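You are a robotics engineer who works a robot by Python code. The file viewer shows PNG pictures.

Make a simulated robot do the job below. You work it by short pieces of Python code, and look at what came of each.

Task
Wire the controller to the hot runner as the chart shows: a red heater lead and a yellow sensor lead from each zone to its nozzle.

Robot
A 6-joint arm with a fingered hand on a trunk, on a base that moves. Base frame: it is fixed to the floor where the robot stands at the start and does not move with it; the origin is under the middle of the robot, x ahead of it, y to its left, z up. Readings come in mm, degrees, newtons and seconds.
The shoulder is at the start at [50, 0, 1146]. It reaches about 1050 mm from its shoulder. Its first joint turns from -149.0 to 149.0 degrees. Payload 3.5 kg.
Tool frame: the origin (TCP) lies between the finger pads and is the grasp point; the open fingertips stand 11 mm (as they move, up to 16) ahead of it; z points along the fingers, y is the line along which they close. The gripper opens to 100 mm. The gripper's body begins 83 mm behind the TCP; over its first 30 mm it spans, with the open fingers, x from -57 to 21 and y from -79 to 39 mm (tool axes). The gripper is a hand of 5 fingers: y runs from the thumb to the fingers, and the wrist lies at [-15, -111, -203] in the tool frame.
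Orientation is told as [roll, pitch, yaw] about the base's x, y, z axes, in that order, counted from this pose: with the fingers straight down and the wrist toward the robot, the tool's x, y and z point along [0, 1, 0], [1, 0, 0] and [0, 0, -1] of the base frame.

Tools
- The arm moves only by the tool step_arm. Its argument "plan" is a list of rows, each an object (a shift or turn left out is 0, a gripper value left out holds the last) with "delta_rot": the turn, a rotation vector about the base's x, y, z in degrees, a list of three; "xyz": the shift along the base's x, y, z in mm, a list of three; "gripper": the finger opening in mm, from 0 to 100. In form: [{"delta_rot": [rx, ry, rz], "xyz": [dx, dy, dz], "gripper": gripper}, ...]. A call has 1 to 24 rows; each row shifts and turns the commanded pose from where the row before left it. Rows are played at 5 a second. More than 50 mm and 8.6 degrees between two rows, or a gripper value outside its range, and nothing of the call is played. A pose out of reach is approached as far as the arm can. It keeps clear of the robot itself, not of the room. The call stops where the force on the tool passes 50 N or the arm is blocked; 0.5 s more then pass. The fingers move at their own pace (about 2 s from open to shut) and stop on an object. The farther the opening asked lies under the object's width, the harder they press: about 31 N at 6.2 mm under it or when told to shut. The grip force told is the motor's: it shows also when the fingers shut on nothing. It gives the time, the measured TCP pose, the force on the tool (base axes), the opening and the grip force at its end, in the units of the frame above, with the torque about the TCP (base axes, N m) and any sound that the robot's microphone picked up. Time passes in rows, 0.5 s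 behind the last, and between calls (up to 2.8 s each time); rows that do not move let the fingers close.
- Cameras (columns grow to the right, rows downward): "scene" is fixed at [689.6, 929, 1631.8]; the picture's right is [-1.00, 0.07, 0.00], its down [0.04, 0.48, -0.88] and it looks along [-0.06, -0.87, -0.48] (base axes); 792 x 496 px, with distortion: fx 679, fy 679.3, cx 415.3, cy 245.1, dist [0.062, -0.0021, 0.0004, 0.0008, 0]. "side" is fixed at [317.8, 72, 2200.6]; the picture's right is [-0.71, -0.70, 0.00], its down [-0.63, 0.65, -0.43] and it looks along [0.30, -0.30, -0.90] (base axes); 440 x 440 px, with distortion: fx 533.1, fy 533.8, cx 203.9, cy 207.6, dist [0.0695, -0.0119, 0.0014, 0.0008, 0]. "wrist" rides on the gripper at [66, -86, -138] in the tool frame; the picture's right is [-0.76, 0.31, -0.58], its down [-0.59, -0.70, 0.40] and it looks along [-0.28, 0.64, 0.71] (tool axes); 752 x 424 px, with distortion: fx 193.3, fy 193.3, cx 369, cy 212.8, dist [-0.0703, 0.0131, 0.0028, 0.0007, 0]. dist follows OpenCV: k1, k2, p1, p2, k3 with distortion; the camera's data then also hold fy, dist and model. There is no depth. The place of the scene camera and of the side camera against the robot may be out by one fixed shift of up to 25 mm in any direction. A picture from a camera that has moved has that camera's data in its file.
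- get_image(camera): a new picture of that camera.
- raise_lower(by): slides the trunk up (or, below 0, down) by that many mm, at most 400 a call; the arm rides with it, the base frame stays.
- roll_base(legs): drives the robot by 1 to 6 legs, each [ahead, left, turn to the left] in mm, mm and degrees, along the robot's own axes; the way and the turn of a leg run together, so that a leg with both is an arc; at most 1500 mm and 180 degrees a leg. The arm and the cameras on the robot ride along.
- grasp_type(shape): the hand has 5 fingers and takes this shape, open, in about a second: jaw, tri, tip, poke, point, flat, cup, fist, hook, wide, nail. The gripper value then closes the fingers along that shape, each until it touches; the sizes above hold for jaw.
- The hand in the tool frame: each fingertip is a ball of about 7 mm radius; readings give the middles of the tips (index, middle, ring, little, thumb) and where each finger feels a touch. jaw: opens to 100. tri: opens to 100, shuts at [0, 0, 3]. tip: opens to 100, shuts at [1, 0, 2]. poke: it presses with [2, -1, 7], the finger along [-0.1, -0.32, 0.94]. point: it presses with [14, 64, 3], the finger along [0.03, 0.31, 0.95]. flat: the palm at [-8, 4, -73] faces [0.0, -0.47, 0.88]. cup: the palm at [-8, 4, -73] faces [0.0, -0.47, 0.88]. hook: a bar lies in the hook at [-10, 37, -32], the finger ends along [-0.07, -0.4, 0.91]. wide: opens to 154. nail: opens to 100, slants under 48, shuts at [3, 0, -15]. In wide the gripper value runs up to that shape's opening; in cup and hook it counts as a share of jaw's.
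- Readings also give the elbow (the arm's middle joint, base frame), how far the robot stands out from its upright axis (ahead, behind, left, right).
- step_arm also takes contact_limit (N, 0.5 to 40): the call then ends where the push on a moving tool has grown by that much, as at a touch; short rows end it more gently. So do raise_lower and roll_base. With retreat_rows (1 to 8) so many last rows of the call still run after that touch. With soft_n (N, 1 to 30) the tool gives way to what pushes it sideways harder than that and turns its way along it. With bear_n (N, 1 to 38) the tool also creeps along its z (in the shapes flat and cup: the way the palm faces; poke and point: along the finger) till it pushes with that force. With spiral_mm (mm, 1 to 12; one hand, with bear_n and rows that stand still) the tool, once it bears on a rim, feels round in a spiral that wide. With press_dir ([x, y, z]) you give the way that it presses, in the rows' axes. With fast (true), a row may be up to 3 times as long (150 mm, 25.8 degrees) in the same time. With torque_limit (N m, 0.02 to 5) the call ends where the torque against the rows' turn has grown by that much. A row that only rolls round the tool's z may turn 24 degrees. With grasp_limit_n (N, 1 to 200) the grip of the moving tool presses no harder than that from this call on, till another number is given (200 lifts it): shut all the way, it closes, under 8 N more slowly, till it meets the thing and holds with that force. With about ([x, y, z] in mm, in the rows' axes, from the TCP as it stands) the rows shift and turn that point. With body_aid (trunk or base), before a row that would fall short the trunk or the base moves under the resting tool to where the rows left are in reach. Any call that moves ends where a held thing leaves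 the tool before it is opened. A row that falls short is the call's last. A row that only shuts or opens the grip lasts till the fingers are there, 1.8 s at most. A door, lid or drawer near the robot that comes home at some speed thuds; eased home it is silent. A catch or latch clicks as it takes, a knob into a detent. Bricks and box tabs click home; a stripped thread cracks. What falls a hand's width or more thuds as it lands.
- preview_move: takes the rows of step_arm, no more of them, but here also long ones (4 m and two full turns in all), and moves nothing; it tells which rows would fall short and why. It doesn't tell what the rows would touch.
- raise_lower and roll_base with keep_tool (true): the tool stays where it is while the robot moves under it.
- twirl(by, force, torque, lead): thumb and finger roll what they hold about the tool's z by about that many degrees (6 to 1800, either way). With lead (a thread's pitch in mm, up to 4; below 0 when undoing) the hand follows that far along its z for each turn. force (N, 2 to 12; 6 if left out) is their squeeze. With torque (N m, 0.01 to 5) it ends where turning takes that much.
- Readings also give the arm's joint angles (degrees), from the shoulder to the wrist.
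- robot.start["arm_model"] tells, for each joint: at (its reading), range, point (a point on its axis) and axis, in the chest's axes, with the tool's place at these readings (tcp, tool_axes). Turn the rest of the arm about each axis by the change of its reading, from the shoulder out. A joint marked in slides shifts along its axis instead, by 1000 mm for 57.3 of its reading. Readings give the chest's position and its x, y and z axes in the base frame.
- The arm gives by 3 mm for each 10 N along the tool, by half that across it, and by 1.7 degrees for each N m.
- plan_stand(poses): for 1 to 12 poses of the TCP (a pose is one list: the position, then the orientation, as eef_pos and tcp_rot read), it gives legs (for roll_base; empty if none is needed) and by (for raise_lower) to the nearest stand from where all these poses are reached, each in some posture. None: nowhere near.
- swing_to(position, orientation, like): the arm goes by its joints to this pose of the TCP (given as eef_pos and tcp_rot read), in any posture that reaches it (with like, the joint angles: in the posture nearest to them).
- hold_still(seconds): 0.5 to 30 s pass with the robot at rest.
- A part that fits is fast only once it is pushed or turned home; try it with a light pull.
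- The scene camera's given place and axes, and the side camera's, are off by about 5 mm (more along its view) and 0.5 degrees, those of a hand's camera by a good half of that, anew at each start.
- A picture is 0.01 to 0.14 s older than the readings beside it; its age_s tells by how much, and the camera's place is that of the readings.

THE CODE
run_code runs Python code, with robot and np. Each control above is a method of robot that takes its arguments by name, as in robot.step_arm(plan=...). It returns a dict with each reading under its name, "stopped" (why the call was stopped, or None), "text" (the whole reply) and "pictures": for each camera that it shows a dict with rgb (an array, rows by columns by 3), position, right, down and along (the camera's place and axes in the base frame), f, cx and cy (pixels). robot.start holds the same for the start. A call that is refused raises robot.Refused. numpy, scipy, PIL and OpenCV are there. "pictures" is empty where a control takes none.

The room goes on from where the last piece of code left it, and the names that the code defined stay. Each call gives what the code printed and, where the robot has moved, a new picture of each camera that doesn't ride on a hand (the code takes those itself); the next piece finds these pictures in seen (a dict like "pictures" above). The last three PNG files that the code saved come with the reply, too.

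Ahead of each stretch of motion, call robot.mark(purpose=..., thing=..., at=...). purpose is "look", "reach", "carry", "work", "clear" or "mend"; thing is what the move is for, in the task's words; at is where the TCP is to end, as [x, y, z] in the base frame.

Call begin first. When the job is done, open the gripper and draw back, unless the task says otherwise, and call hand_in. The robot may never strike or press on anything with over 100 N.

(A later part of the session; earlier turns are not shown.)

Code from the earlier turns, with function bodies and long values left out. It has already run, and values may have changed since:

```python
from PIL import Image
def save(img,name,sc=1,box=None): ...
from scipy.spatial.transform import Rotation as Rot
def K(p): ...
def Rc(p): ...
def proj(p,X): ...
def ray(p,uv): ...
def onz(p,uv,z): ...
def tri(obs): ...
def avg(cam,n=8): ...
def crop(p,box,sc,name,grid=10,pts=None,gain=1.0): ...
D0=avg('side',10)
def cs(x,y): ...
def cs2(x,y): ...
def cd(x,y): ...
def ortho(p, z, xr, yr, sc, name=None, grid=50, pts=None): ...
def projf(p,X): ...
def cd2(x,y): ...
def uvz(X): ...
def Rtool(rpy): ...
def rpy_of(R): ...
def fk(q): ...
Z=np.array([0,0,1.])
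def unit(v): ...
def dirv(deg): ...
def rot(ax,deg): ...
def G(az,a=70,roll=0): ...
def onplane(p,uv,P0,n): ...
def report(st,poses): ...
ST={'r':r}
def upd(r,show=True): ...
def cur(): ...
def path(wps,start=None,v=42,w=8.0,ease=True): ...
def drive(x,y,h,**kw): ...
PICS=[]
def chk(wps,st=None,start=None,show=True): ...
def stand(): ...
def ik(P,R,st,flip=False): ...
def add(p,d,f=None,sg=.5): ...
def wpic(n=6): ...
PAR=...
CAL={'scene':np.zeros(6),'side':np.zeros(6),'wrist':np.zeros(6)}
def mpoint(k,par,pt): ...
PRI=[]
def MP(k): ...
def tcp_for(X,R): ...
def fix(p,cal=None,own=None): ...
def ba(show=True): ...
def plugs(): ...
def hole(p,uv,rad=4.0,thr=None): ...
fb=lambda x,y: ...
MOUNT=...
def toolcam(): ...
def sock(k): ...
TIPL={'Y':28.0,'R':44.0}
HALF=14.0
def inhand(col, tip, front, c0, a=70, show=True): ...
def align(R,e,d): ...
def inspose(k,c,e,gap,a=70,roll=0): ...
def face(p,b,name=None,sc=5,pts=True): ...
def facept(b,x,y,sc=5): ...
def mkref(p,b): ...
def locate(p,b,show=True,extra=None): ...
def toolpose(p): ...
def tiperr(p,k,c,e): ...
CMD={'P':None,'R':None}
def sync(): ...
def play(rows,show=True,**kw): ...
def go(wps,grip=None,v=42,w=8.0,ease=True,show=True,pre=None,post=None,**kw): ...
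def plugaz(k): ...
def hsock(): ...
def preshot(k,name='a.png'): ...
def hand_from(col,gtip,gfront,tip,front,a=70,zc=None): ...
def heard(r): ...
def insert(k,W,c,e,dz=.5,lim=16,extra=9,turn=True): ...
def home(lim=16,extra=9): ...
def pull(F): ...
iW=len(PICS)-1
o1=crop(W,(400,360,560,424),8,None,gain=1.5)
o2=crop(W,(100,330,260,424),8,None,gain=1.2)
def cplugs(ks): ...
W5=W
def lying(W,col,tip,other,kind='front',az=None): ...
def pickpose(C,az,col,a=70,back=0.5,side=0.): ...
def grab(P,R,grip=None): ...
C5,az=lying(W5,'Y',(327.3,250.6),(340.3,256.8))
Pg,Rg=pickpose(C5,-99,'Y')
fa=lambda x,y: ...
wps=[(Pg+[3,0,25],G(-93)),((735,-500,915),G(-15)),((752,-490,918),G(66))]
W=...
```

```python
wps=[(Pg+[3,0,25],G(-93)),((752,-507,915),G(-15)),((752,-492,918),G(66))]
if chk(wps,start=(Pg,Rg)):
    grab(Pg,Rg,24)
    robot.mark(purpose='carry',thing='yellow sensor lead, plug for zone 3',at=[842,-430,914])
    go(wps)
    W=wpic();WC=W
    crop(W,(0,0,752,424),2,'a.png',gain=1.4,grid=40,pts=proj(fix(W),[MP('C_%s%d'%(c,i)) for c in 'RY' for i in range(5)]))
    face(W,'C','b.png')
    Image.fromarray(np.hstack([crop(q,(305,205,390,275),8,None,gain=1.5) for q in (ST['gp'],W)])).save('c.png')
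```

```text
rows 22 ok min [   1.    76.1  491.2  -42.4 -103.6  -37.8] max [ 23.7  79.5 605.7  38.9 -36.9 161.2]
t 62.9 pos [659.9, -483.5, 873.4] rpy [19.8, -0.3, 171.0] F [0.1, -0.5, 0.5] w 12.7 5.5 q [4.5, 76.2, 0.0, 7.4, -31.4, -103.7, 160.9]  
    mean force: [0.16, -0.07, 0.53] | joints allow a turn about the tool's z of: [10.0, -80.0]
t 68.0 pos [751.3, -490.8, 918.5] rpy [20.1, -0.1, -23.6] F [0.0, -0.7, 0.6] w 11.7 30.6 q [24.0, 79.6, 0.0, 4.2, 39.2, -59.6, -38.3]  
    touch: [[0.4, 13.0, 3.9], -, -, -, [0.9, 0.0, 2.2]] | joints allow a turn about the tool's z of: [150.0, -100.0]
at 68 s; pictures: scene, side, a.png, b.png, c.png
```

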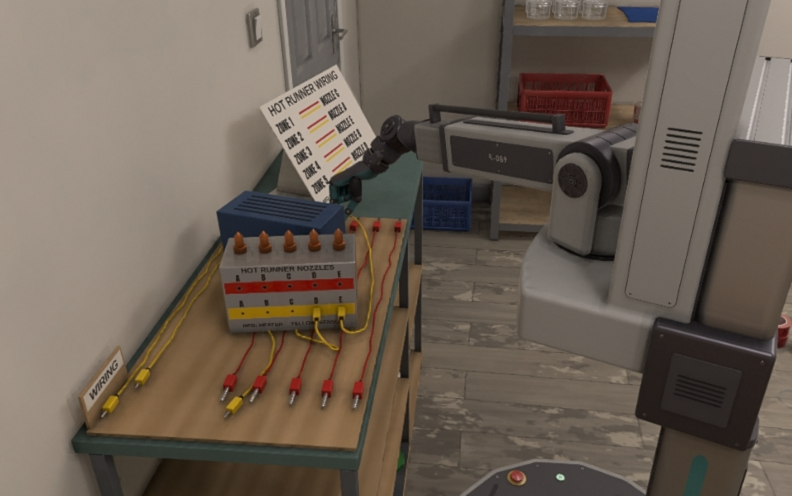

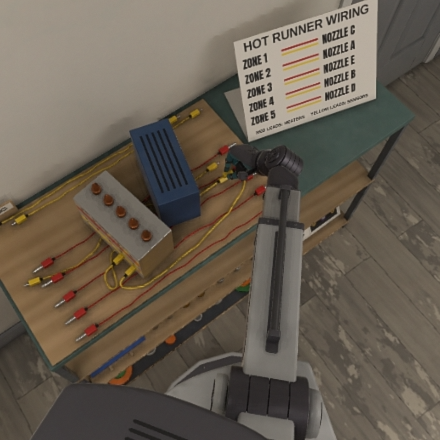

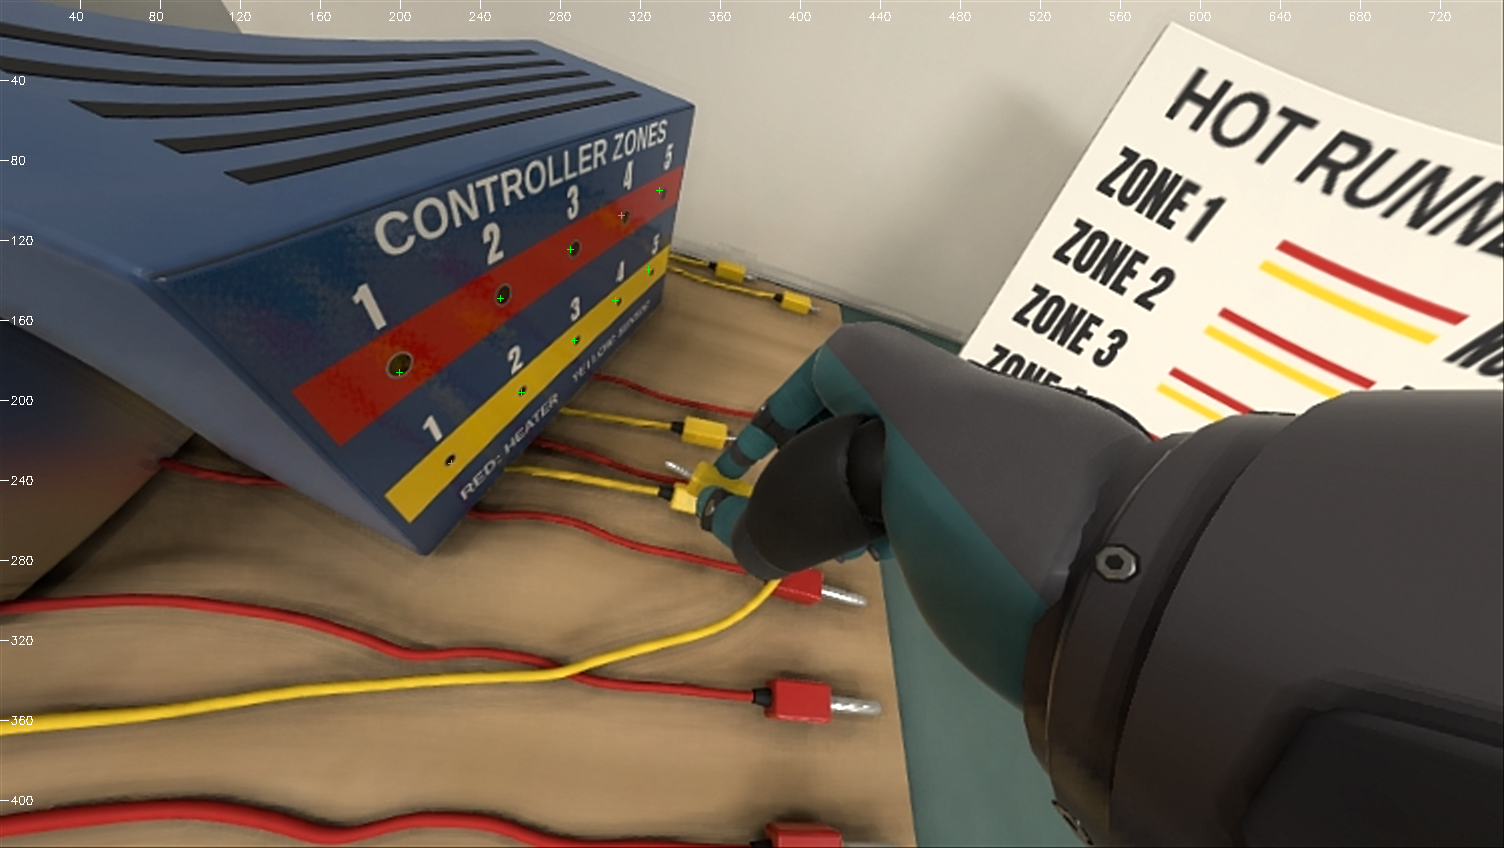

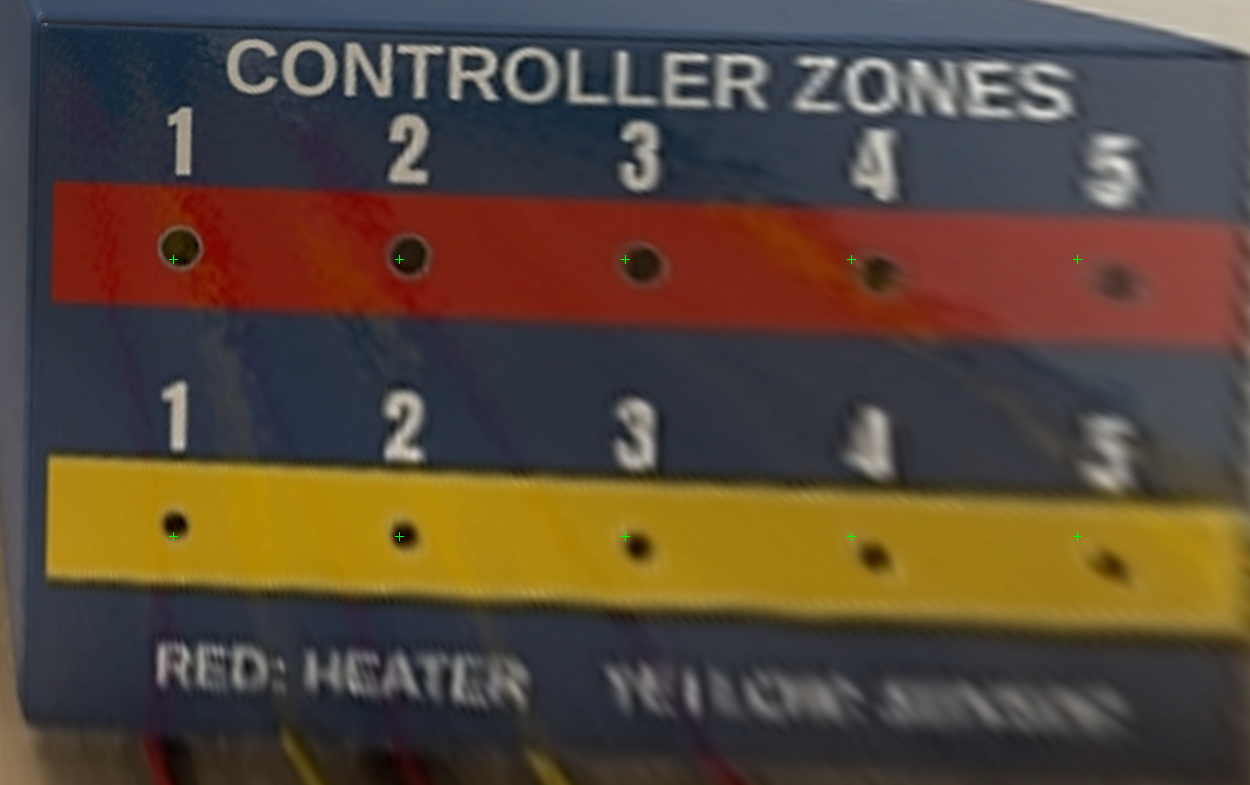

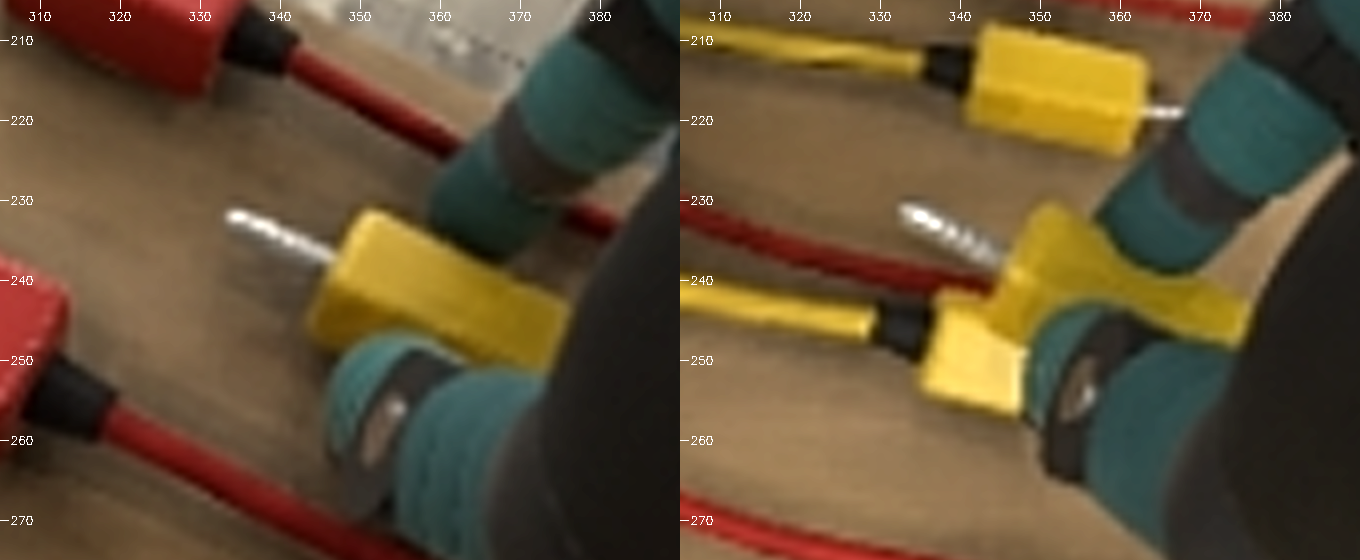

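```python
W=WC;q=fix(W)
add(W,dict(C_R0=(180,247),C_R1=(409,256),C_R2=(642,265),C_R3=(878,273),C_R4=(1117,282),C_Y0=(175,524),C_Y1=(404,535),C_Y2=(638,546),C_Y3=(875,555),C_Y4=(1110,564)),lambda x,y:proj(q,facept('C',x,y))[0],.2)
add(W,dict(C_tf1=(76,139),C_tf5=(347.5,52.3),C_bf1=(213.5,278),C_tb5=(269,20)),None,1.2)
add(W,dict(cY3c=(352.3,216.3),cY3b=(338,213.4),cY4b=(332.3,246.2)),None,.5)
crop(W,(325,115,430,170),12,'a.png',gain=1.4)
crop(W,(340,270,460,424),7,'b.png',gain=1.3)
PRI.append(lambda par,cal:(par['CzR']-par['HzR'])/.3);PRI.append(lambda par,cal:(par['CzY']-par['HzY'])/.3);PRI.append(lambda par,cal:(par['Cs']-par['Hs'])/.1)
ba()
face(W,'C','c.png')
```

```text
zb=859.8(0.5) hY=7.7(0.5) hR=8.9(0.6) Hx=834.7(0.5) Hy=-135.4(0.5) Ha=90.5(0.1) Hw=236.7(0.8) Hd=108.4(1.0) Ht=1008.0(0.8) Hb=865.6(1.0) Hs=45.3(0.1) HzR=963.3(0.7) HzY=908.1(0.7) Cx=847.8(0.6) Cy=-415.8(0.6) Ca=-114.3(0.2) Cw=238.0(0.8) Cd=108.0(0.9) Ct=1008.2(0.8) Cb=865.6(1.4) Cs=45.3(0.1) CzR=963.4(0.7) CzY=908.0(0.8)
scene [-10.82, -11.29, 2.08, 0.46, 0.23, 0.1]
side [-9.0, -10.97, -2.74, -0.08, -0.18, -0.11]
wrist [-5.05, 1.5, 0.03, 0.13, 0.02, 0.05]
own [[-1.16, -0.3, -0.23, -0.03, 0.16, 0.07], [-0.04, -0.12, 0.01, -0.04, -0.01, 0.07], [0.79, 0.31, -0.11, 0.05, 0.07, 0.31], [0.91, 0.08, 0.27, 0.09, 0.03, -0.11], [0.38, 0.03, 0.27, 0.02, 0.01, -0.11], [-0.1, 0.28, 0.11, -0.04, 0.01, -0.06], [-1.11, 0.43, 0.04, 0.11, -0.05, -0.07], [0.8, -1.08, 0.34, -0.13, -0.11, -0.1], [-0.83, 0.28, 0.34, -0.02, 0.05, -0.08], [-0.2, 0.15, -0.8, -0.29, -0.93, 0.44]]
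rms 0.6735501458497665 [('scene', 'C_tb5', [0.0, -1.7]), ('scene', 'C_tf5', [0.3, -1.3]), ('side', 'C_tf1', [0.8, 1.4]), ('wrist', 'R5c', [0.2, -1.8]), ('wrist', 'H_tfA', [-0.6, -2.2]), ('wrist', 'cY4b', [-0.0, 1.4])]
at 68 s; pictures: a.png, b.png, c.png
```

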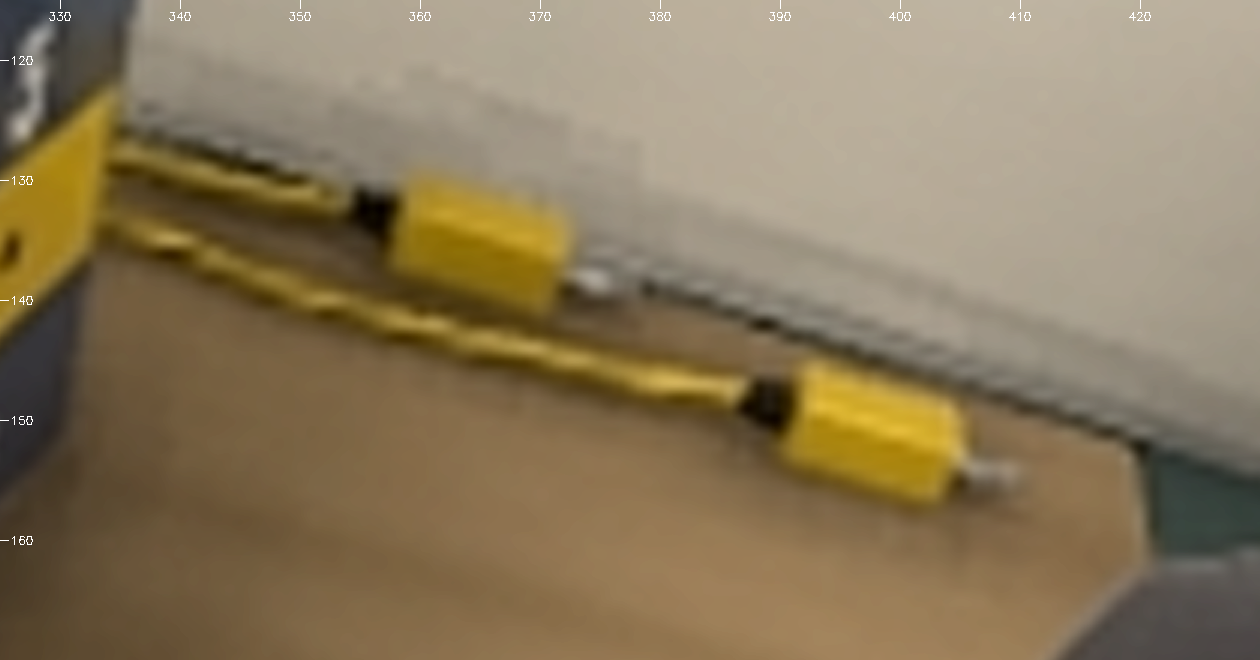

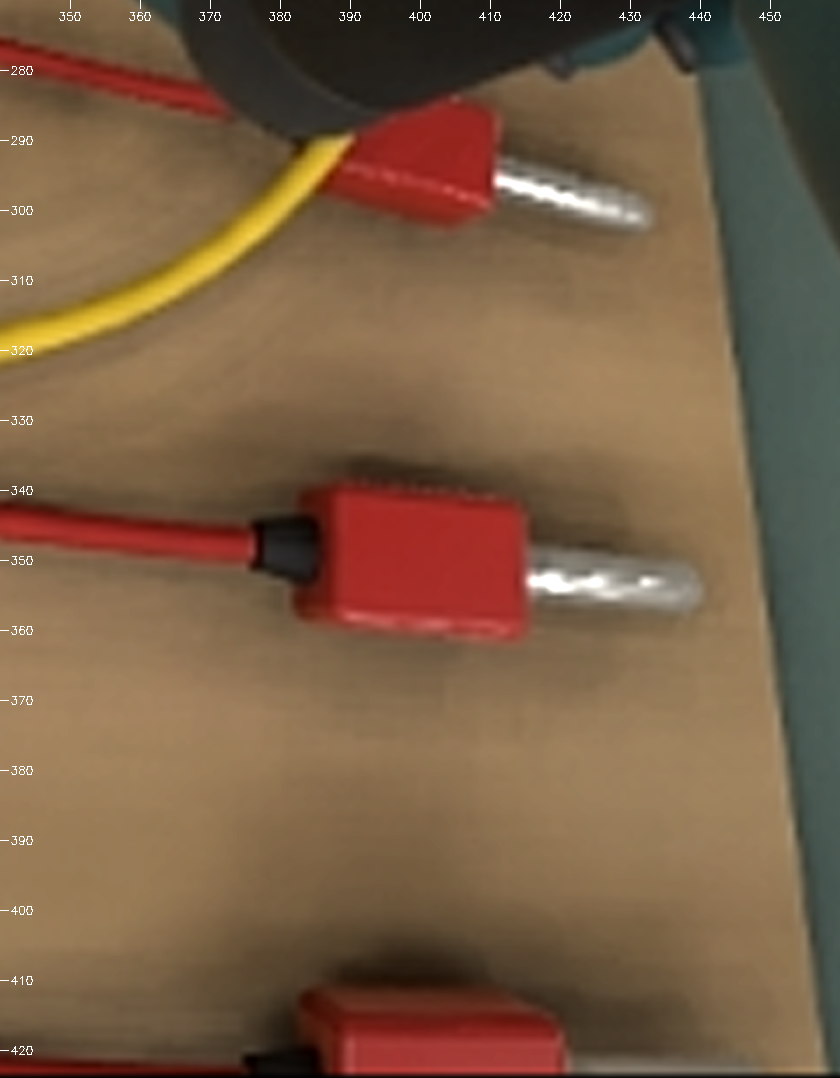

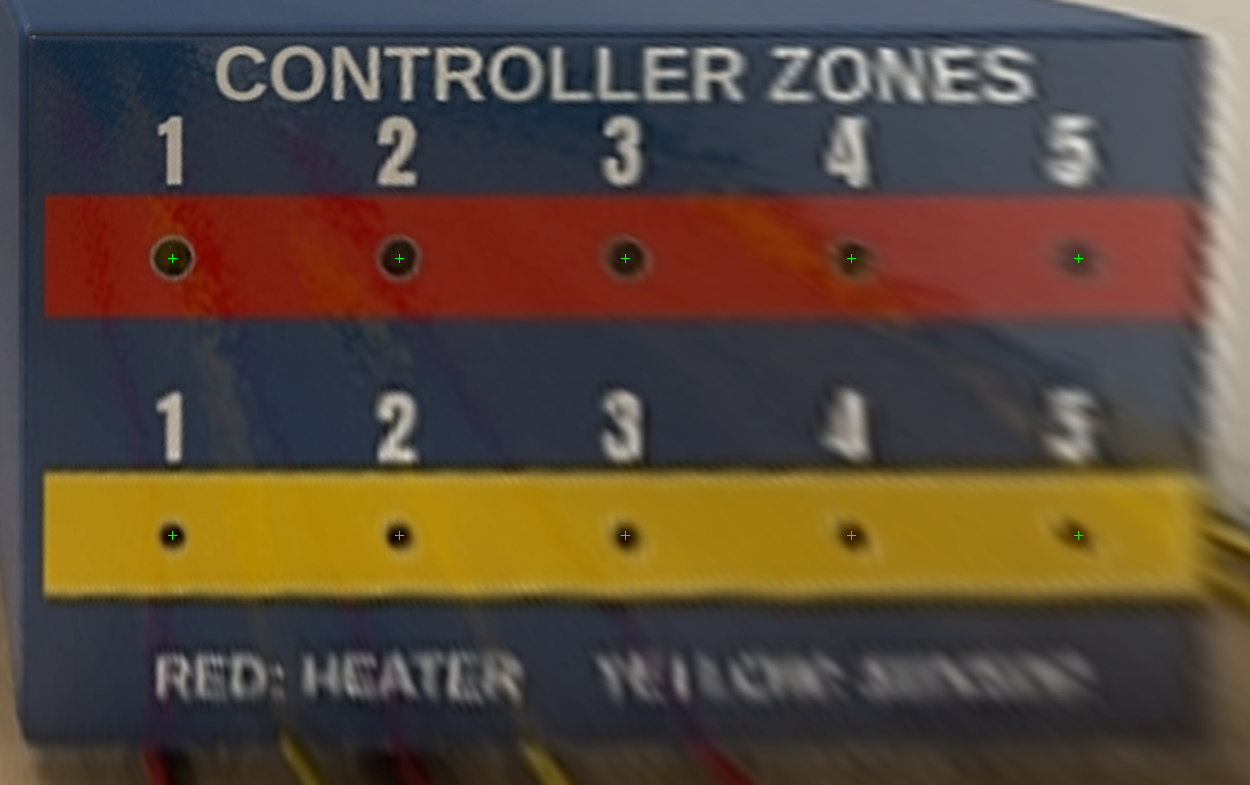

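```python
fa=lambda x,y:(325+x/12,115+y/12);fb=lambda x,y:(340+x/7,270+y/7)
add(W,dict(cY1c=(480,242),cY1b=(374,211),cY1t=(628,287),cY2c=(872,434),cY2b=(765,400),cY2t=(1024,480),brd4=(1140,450)),fa,.5)
add(W,dict(cR4c=(411,560),cR4b=(285,550),cR4t=(703,588),cR3t=(655,216)),fb,.6)
add(D0,dict(cY1t=(718,157),cY2t=(852,115),cY2b=(775,157),cY3t=(955,430),cY3b=(872,483),cR1t=(1056,318),cR1b=(946,379)),cd,.6)
ba()
cplugs(['cY1','cY2','cY3','cY4','cR1'])
print(uvz(MP('cY1c')),uvz(MP('cY2c')),uvz(MP('brd4')),'wall',uvz(onz(fix(W),[fa(1150,443),fa(1259,480)],856)))
print('bench back corner',uvz(onz(fix(PICS[4]),[(340+181/4,60+151/4)],856)),uvz(onz(fix(PICS[1]),[(360+152/8,115+233/8)],856)))
print('skirting',uvz(onz(fix(PICS[1]),[(200+110/3.5,100+395/3.5),(200+385/3.5,100+535/3.5)],0)),uvz(onz(fix(PICS[0]),[(243,236),(330,268)],0)))
face(W,'C','c.png')
```

```text
zb=859.8(0.5) hY=7.7(0.5) hR=8.7(0.5) Hx=834.9(0.5) Hy=-135.4(0.5) Ha=90.5(0.1) Hw=236.8(0.8) Hd=108.4(1.1) Ht=1007.5(0.8) Hb=865.2(1.0) Hs=45.3(0.1) HzR=962.8(0.7) HzY=907.6(0.7) Cx=847.9(0.7) Cy=-416.6(0.6) Ca=-114.6(0.2) Cw=238.0(0.8) Cd=108.5(0.9) Ct=1007.7(0.8) Cb=865.3(1.4) Cs=45.2(0.1) CzR=962.9(0.7) CzY=907.3(0.8)
scene [-13.13, -12.31, 1.15, 0.47, 0.35, 0.11]
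side [-15.76, -11.86, -5.31, -0.29, 0.06, -0.06]
wrist [-5.56, 1.37, 0.37, 0.06, 0.07, 0.09]
own [[-1.3, -0.27, -0.2, -0.03, 0.17, 0.08], [-0.18, -0.16, 0.02, -0.05, 0.05, 0.04], [0.77, 0.34, -0.09, 0.08, 0.06, 0.33], [0.93, 0.12, 0.37, 0.13, 0.01, -0.09], [0.43, 0.09, 0.29, 0.03, 0.01, -0.11], [0.02, 0.18, 0.11, 0.02, 0.0, -0.05], [-0.96, 0.17, 0.03, 0.13, -0.06, -0.1], [1.43, -1.0, -0.1, -0.15, -0.09, -0.12], [-0.53, 0.52, 0.18, 0.0, 0.04, -0.02], [-0.4, -0.18, -0.7, -0.24, -0.73, 0.17]]
rms 0.6968335555192726 [('scene', 'C_tb5', [0.1, -2.0]), ('scene', 'C_tf5', [0.8, -1.6]), ('side', 'C_tf1', [0.8, 1.3]), ('wrist', 'R5c', [0.2, -1.7]), ('wrist', 'H_tfA', [-0.7, -2.2]), ('wrist', 'C_bf1', [1.2, -1.4])]
cY1 [1023.8 -530.3  867.5] az -103.9 tip 26.2 boot 18.1
cY2 [ 989.8 -594.8  867.5] az -100.5 tip 27.0 boot 18.9
cY3 [ 822.  -498.5  867.5] az -97.1 tip 27.1 boot 19.1
cY4 [ 772.7 -491.7  867.5] az -101.1 tip 28.0 boot 18.4
cR1 [ 836.9 -562.7  868.5] az -102.9 tip 43.3 boot 20.8
[[1094.2 -361.7  867.5]] [[1070.9 -430.7  867.5]] [[1104.9 -486.9  859.8]] wall [[1118.3 -492.7  856. ]
 [1117.8 -515.3  856. ]]
bench back corner [[1112.6  281.7  856. ]] [[1114.   284.3  856. ]]
skirting [[1123.   997.9    0. ]
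 [1111.3  441.1    0. ]] [[1117.9  870.8    0. ]
 [1109.3  287.5    0. ]]
at 68 s; pictures: c.png
```

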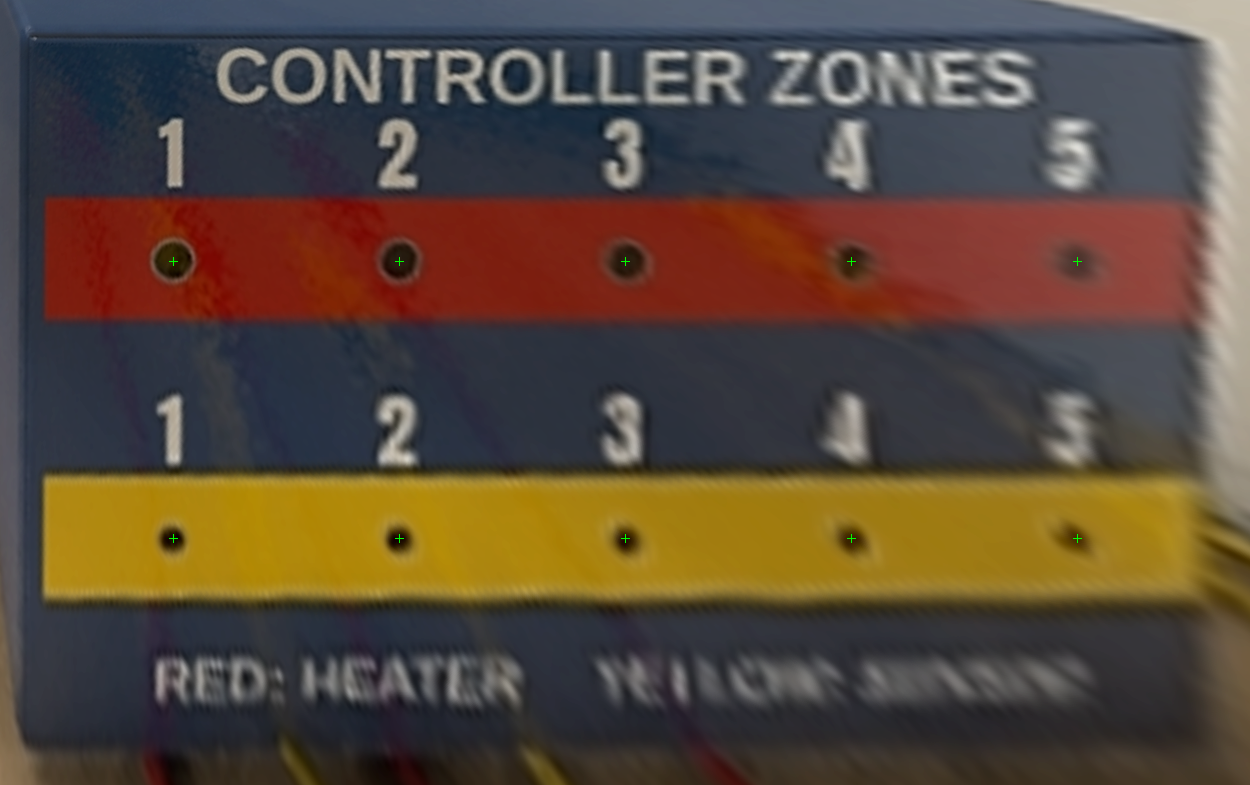

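```python
for p in PICS:
    D=Rot.from_matrix(Rc(p).T@(MOUNT['M']@p['R'].T)).as_rotvec()
    print(np.round(np.degrees(D),2).tolist(),np.round(p['position']-p['P']-p['R']@MOUNT['pos'],1).tolist())
mkref(WC,'C')
CAL['wrist']=np.array([-5.0,1.4,-0.2,0.14,0.05,0.1])
HC,HE=hand_from('Y',(333,231.3),(347.2,238.6),(332.2,230.6),(346,238.2))
P,R=inspose('C_Y2',HC,HE,11);P=P+Z*1
X,n=sock('C_Y2')
go([(P+n*15-np.cross(Z,n)*12+Z*2,R),(P,R)],v=30)
W=preshot('C_Y2')
```

```text
[0.07, 0.15, 0.02] [0.1, -0.5, -0.4]
[-0.04, -0.16, -0.18] [-0.2, 0.5, -0.0]
[-0.1, -0.07, -0.02] [0.0, 0.4, 0.5]
[0.06, 0.04, 0.06] [-0.6, -0.1, 0.2]
[0.05, 0.02, 0.06] [-0.6, -0.0, 0.2]
[0.02, -0.0, 0.04] [-0.6, -1.0, -0.4]
[-0.13, -0.03, -0.07] [0.8, -1.0, -0.6]
[0.02, 0.01, -0.11] [-0.3, -0.6, 0.5]
[0.02, -0.06, -0.12] [-0.5, -0.5, 0.6]
[0.0, 0.02, -0.09] [1.0, 1.6, 0.0]
[0.02, -0.05, 0.02] [-0.5, -2.6, 1.6]
[-0.08, -0.08, 0.04] [1.4, -2.3, 0.1]
[0.08, -0.03, 0.06] [0.0, -0.3, -0.5]
[-0.06, 0.1, -0.05] [1.1, -2.0, 0.0]
[-0.11, -0.1, 0.05] [-1.1, -0.8, 0.6]
[0.14, -0.03, -0.07] [1.0, -1.0, -0.1]
c0 [-2.   5.8  5.8] len 14.8 finger mid y 5.95
fwd,lat,up,yaw,pitch [1.2 0.1 0.1 2.6 0.7] res [ 0.4  0.6 -0.6 -1. ] c [-0.9  5.9  6.2] tip [25.5  7.2 15.5]
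t 69.3 pos [824.8, -452.3, 913.6] rpy [19.3, 0.4, -21.9] F [1.1, 0.4, 0.4] w 11.7 31.2 q [15.3, 79.7, 0.0, 5.4, 35.8, -55.3, -31.5]  
    touch: [[1.2, 13.6, 4.0], -, -, -, [0.8, -0.1, 1.8]] | joints allow a turn about the tool's z of: [150.0, -110.0]
own [0.88, -0.25, -0.3, -0.17, -0.8, 0.09] corr 0.95
[[1.2, 16.3, 2.8], [-7.6, -14.8, -48.6], [-22.6, -20.0, -54.1], [-31.8, -16.9, -61.5], [1.4, -4.4, 0.5]]
at 69 s; pictures: scene, side, a.png
```

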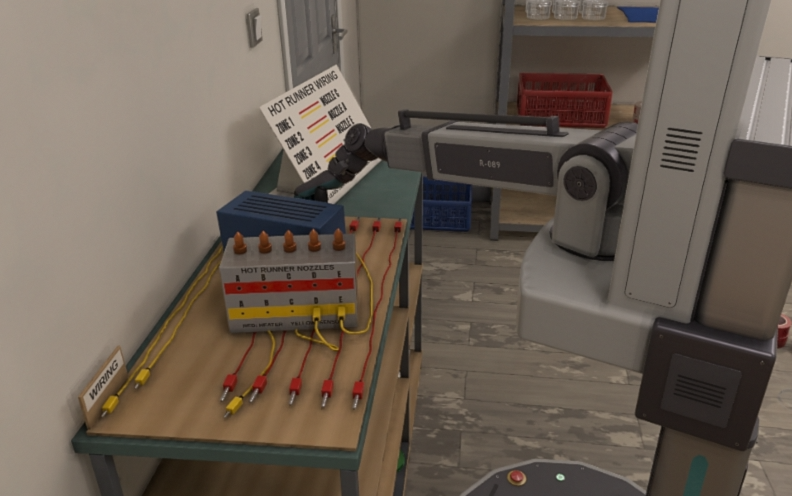

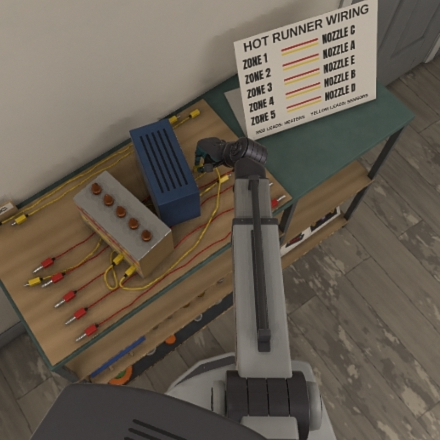

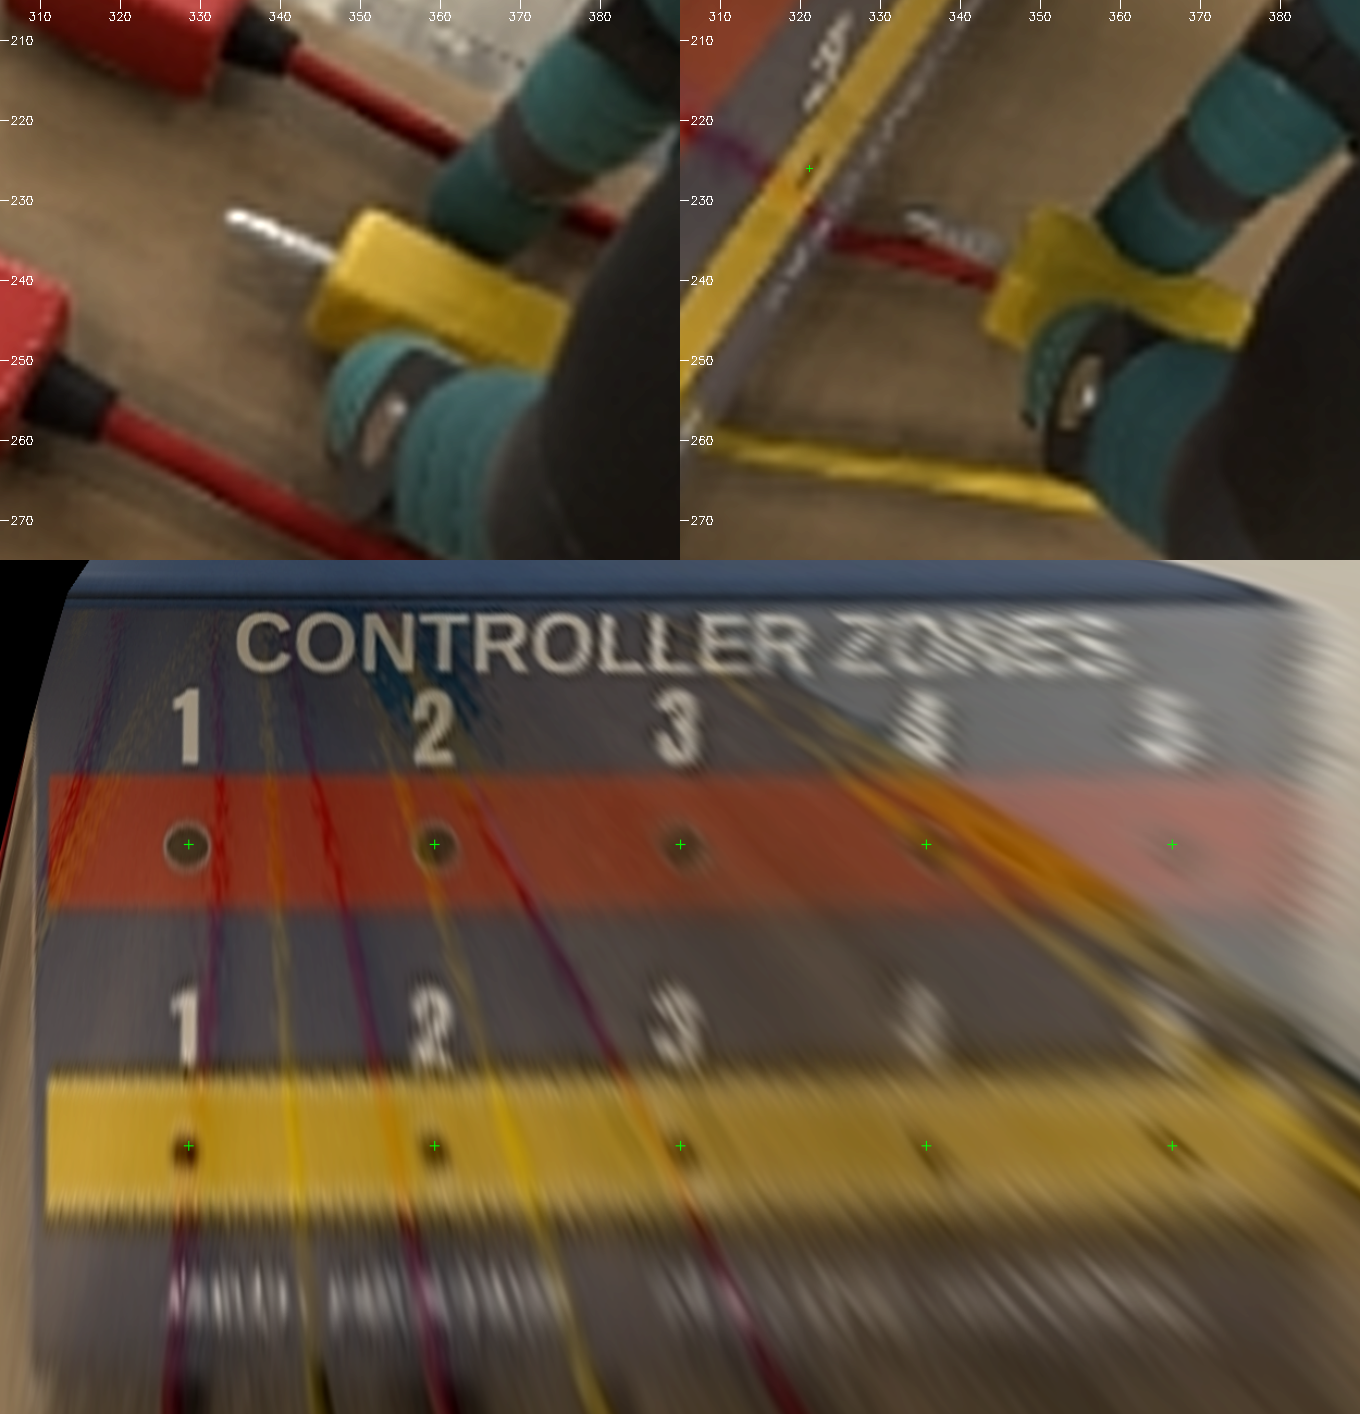

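```python
HC,HE=hand_from('Y',(333,231.3),(347.2,238.6),(332.8,231.5),(346.2,238.3))
ok=insert('C_Y2',W,HC,HE,dz=1.0);print(ok)
W2=wpic();crop(W2,(0,0,752,424),2,'a.png',gain=1.4,grid=40)
```

```text
c0 [-2.   5.8  5.8] len 14.8 finger mid y 5.95
fwd,lat,up,yaw,pitch [0.5 0.2 0.  1.7 0.2] res [-0.1  0.1  0.2 -0.2] c [-1.5  6.   6. ] tip [24.8  6.9 15.5]
C_Y2 tip: right 0.81 up -0.58 gap 11.89 | axis right -0.9 up -0.3 deg
t 71.4 pos [830.8, -440.8, 916.3] rpy [19.8, 0.0, -22.8] F [-0.9, -3.1, 0.1] w 11.7 30.8 q [14.2, 79.7, 0.0, 5.0, 35.7, -54.1, -29.7] STOP: stopped in row 6: the force on the tool changed by as much as was asked; the commanded pose now lies on the row's line, as far along as the tool got
    touch: [[1.0, 13.2, 2.9], -, -, -, [-0.5, -0.2, 2.7]] | joints allow a turn about the tool's z of: [150.0, -110.0] | stopped in row 6: the force on the tool changed by as much as was asked; the commanded pose now lies on the row's line, as far along as the tool got
depth 0.1
False
at 71 s; pictures: scene, side, a.png
```

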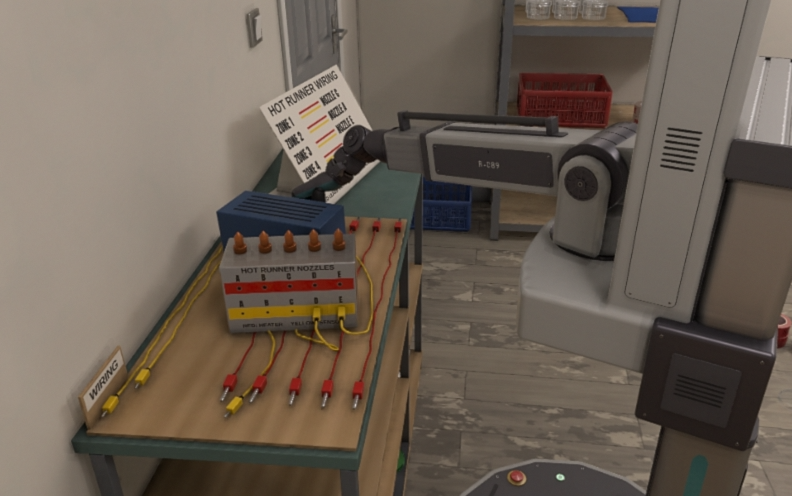

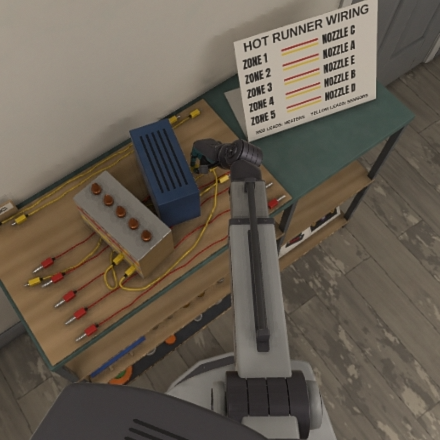

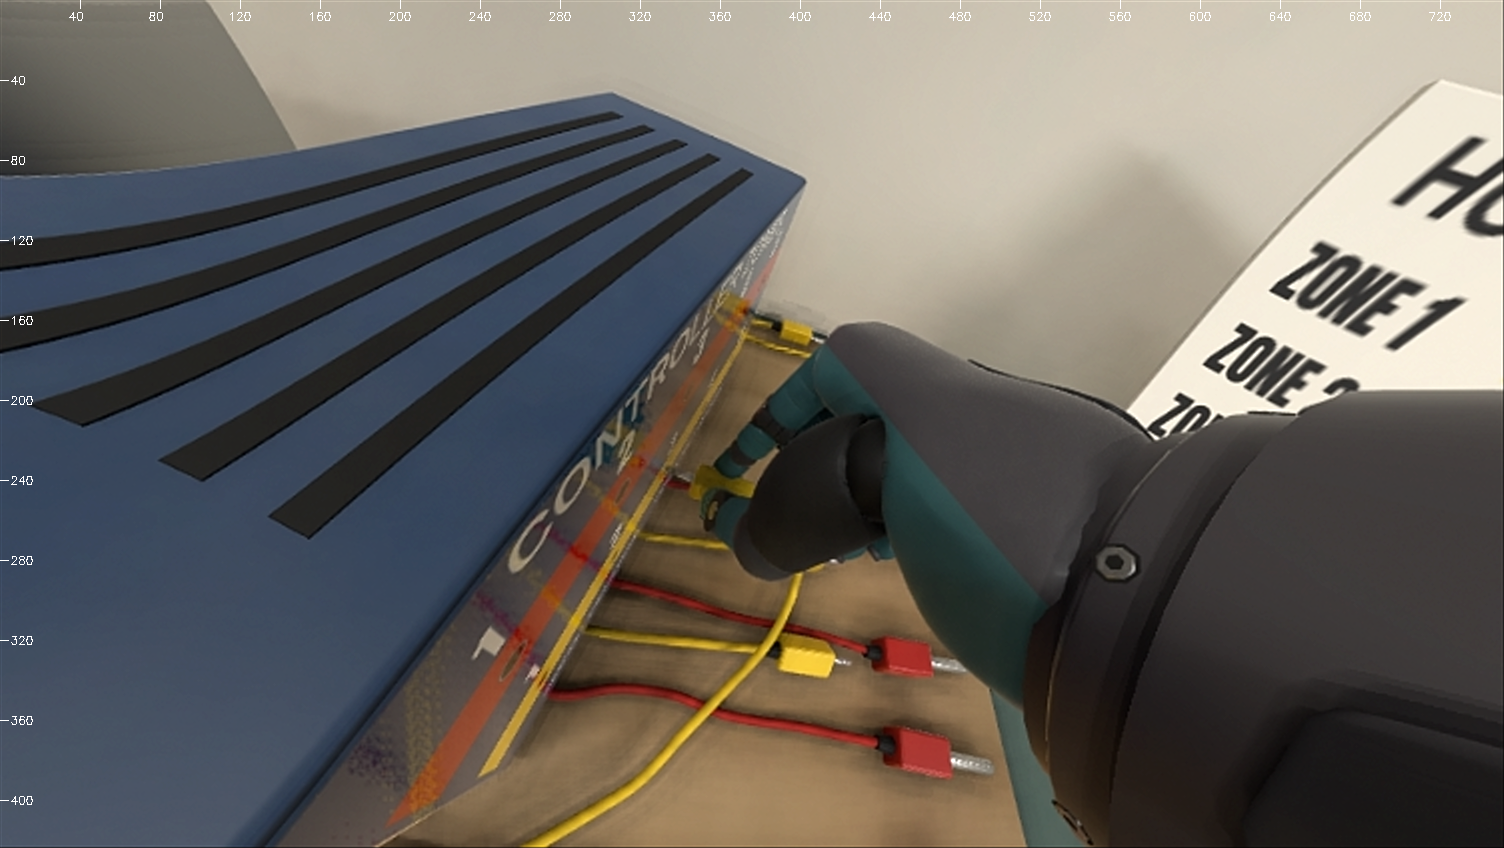

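```python
locate(W2,'C');tiperr(W2,'C_Y2',HC,HE);X,n=sock('C_Y2')
Image.fromarray(np.hstack([crop(q,(310,210,370,260),12,None,gain=1.7,pts=proj(fix(q),[X,X+2*Z,X-2*Z])) for q in (W,W2)])).save('a.png')
print(toolpose(W)[0],W['P'],toolpose(W2)[0],W2['P'],ST['gp']['P'],toolpose(ST['gp'])[0],ST['gcmd'])
```

```text
own [0.06, -0.7, 0.15, -0.04, -0.64, 0.12] corr 0.89
C_Y2 tip: right 0.78 up 1.88 gap -0.93 | axis right -0.0 up 0.4 deg
[ 826.6 -451.6  913. ] [ 824.8 -452.3  913.6] [ 831.5 -439.8  915.2] [ 830.8 -440.8  916.3] [ 659.9 -483.5  873.4] [ 659.1 -484.6  873.8] [ 659.9 -483.2  873.4]
at 71 s; pictures: a.png
```

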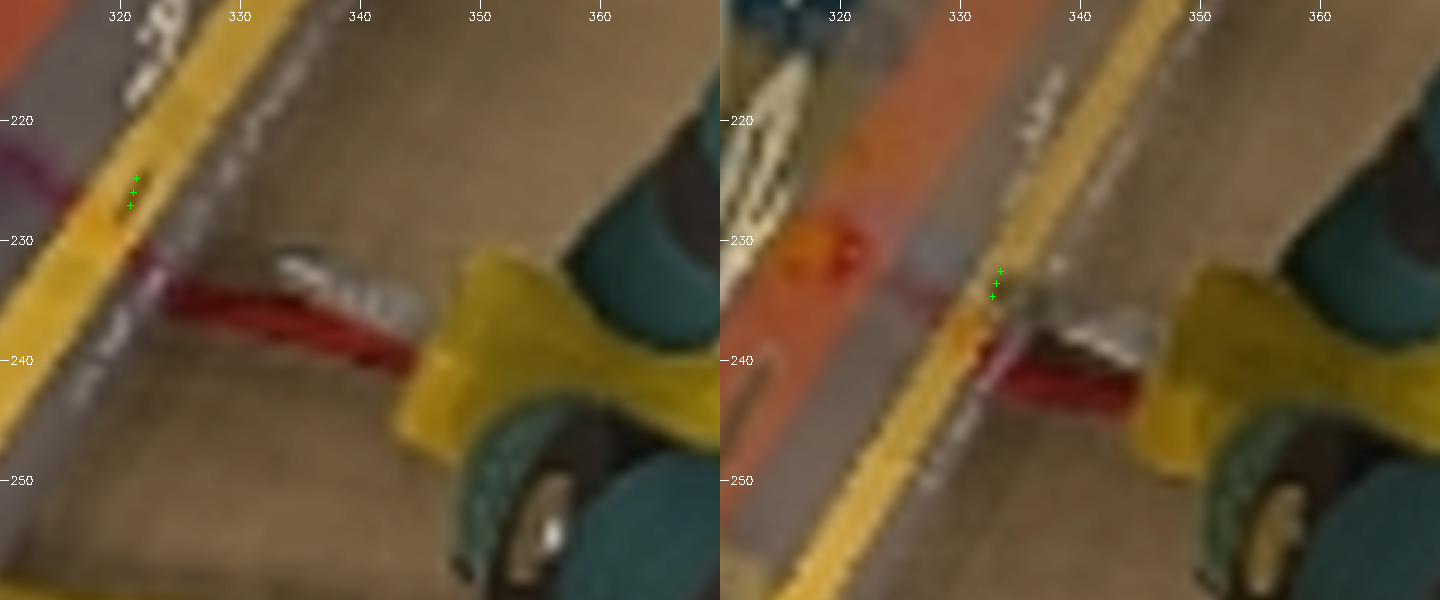

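```python
r=upd(robot.step_arm(plan=[{}]*4,bear_n=14,spiral_mm=4,press_dir=(-n).tolist()));sync()
I=ST['ins'];print('depth',(I['P0']-cur()[0])@n-I['gap'],r['moment'])
W2=wpic();crop(W2,(280,180,420,300),8,'a.png',gain=1.6)
```

```text
t 76.5 pos [833.7, -432.8, 915.0] rpy [17.9, 0.5, -23.0] F [-2.7, -5.9, -1.6] w 11.7 31.0 q [12.8, 79.9, 0.0, 4.8, 33.0, -53.1, -27.9] STOP: stopped in row 4: it sank and bears again, or is held from two sides; the commanded pose is now the measured one
    mean force: [-2.42, -4.42, 0.04] | touch: [[0.7, 12.3, 2.9], -, -, -, [1.1, -1.4, 1.7]] | joints allow a turn about the tool's z of: [150.0, -110.0] | the tool went since the first touch: [3.2, 6.8, -0.6] | stopped in row 4: it sank and bears again, or is held from two sides; the commanded pose is now the measured one
depth 8.538800975099662 [0.01, 0.04, -0.03]
at 77 s; pictures: scene, side, a.png
```

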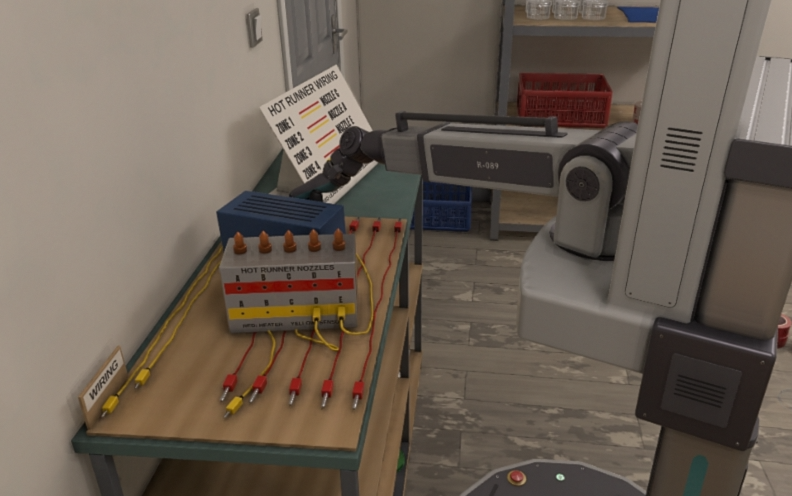

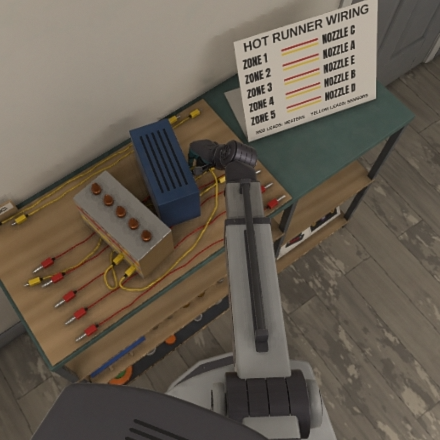

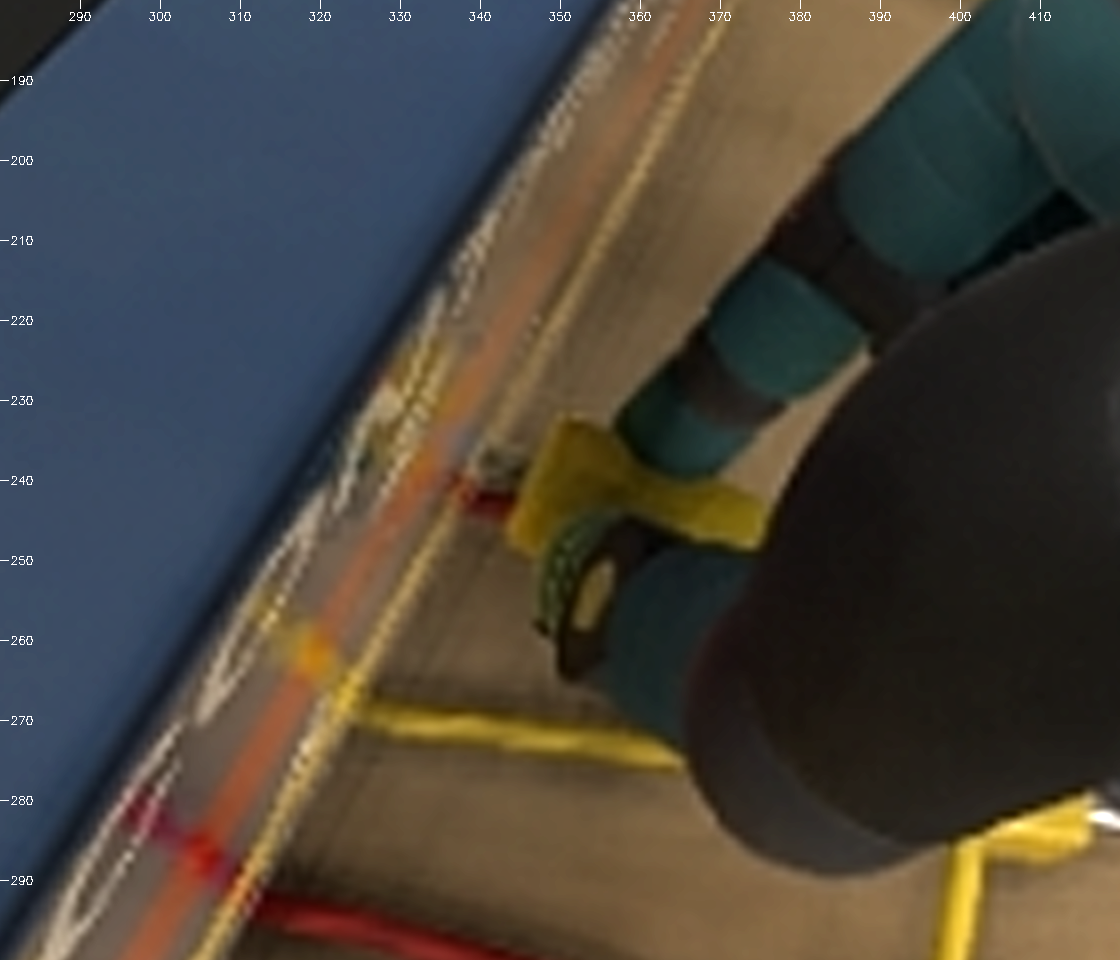

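```python
ok=home(16,10);print(ok)
W2=wpic();crop(W2,(0,0,752,424),2,'a.png',gain=1.4,grid=40)
```

```text
t 78.3 pos [837.2, -422.7, 915.6] rpy [17.8, 0.6, -23.3] F [-10.5, -14.6, -0.9] w 11.3 30.9 q [11.4, 79.9, 0.0, 4.5, 32.0, -52.2, -26.1]  
    touch: [[0.4, 10.9, 3.0], -, -, -, [-3.3, -0.1, 1.4]] | joints allow a turn about the tool's z of: [150.0, -120.0] | heard: snap
depth 19.2 F 17.64327584478725 ['heard: snap']
t 79.3 pos [837.1, -425.4, 914.7] rpy [18.0, 0.6, -22.7] F [-0.3, 3.6, -1.5] w 11.4 31.1 q [12.3, 79.8, 0.0, 4.8, 33.0, -53.0, -27.5]  
    mean force: [-0.93, 3.14, -1.15] | touch: [[0.7, 12.2, 3.1], -, -, -, [-0.1, -0.8, 2.0]] | joints allow a turn about the tool's z of: [150.0, -110.0]
pull -2.5 depth 16.7
True
at 81 s; pictures: scene, side, a.png
```

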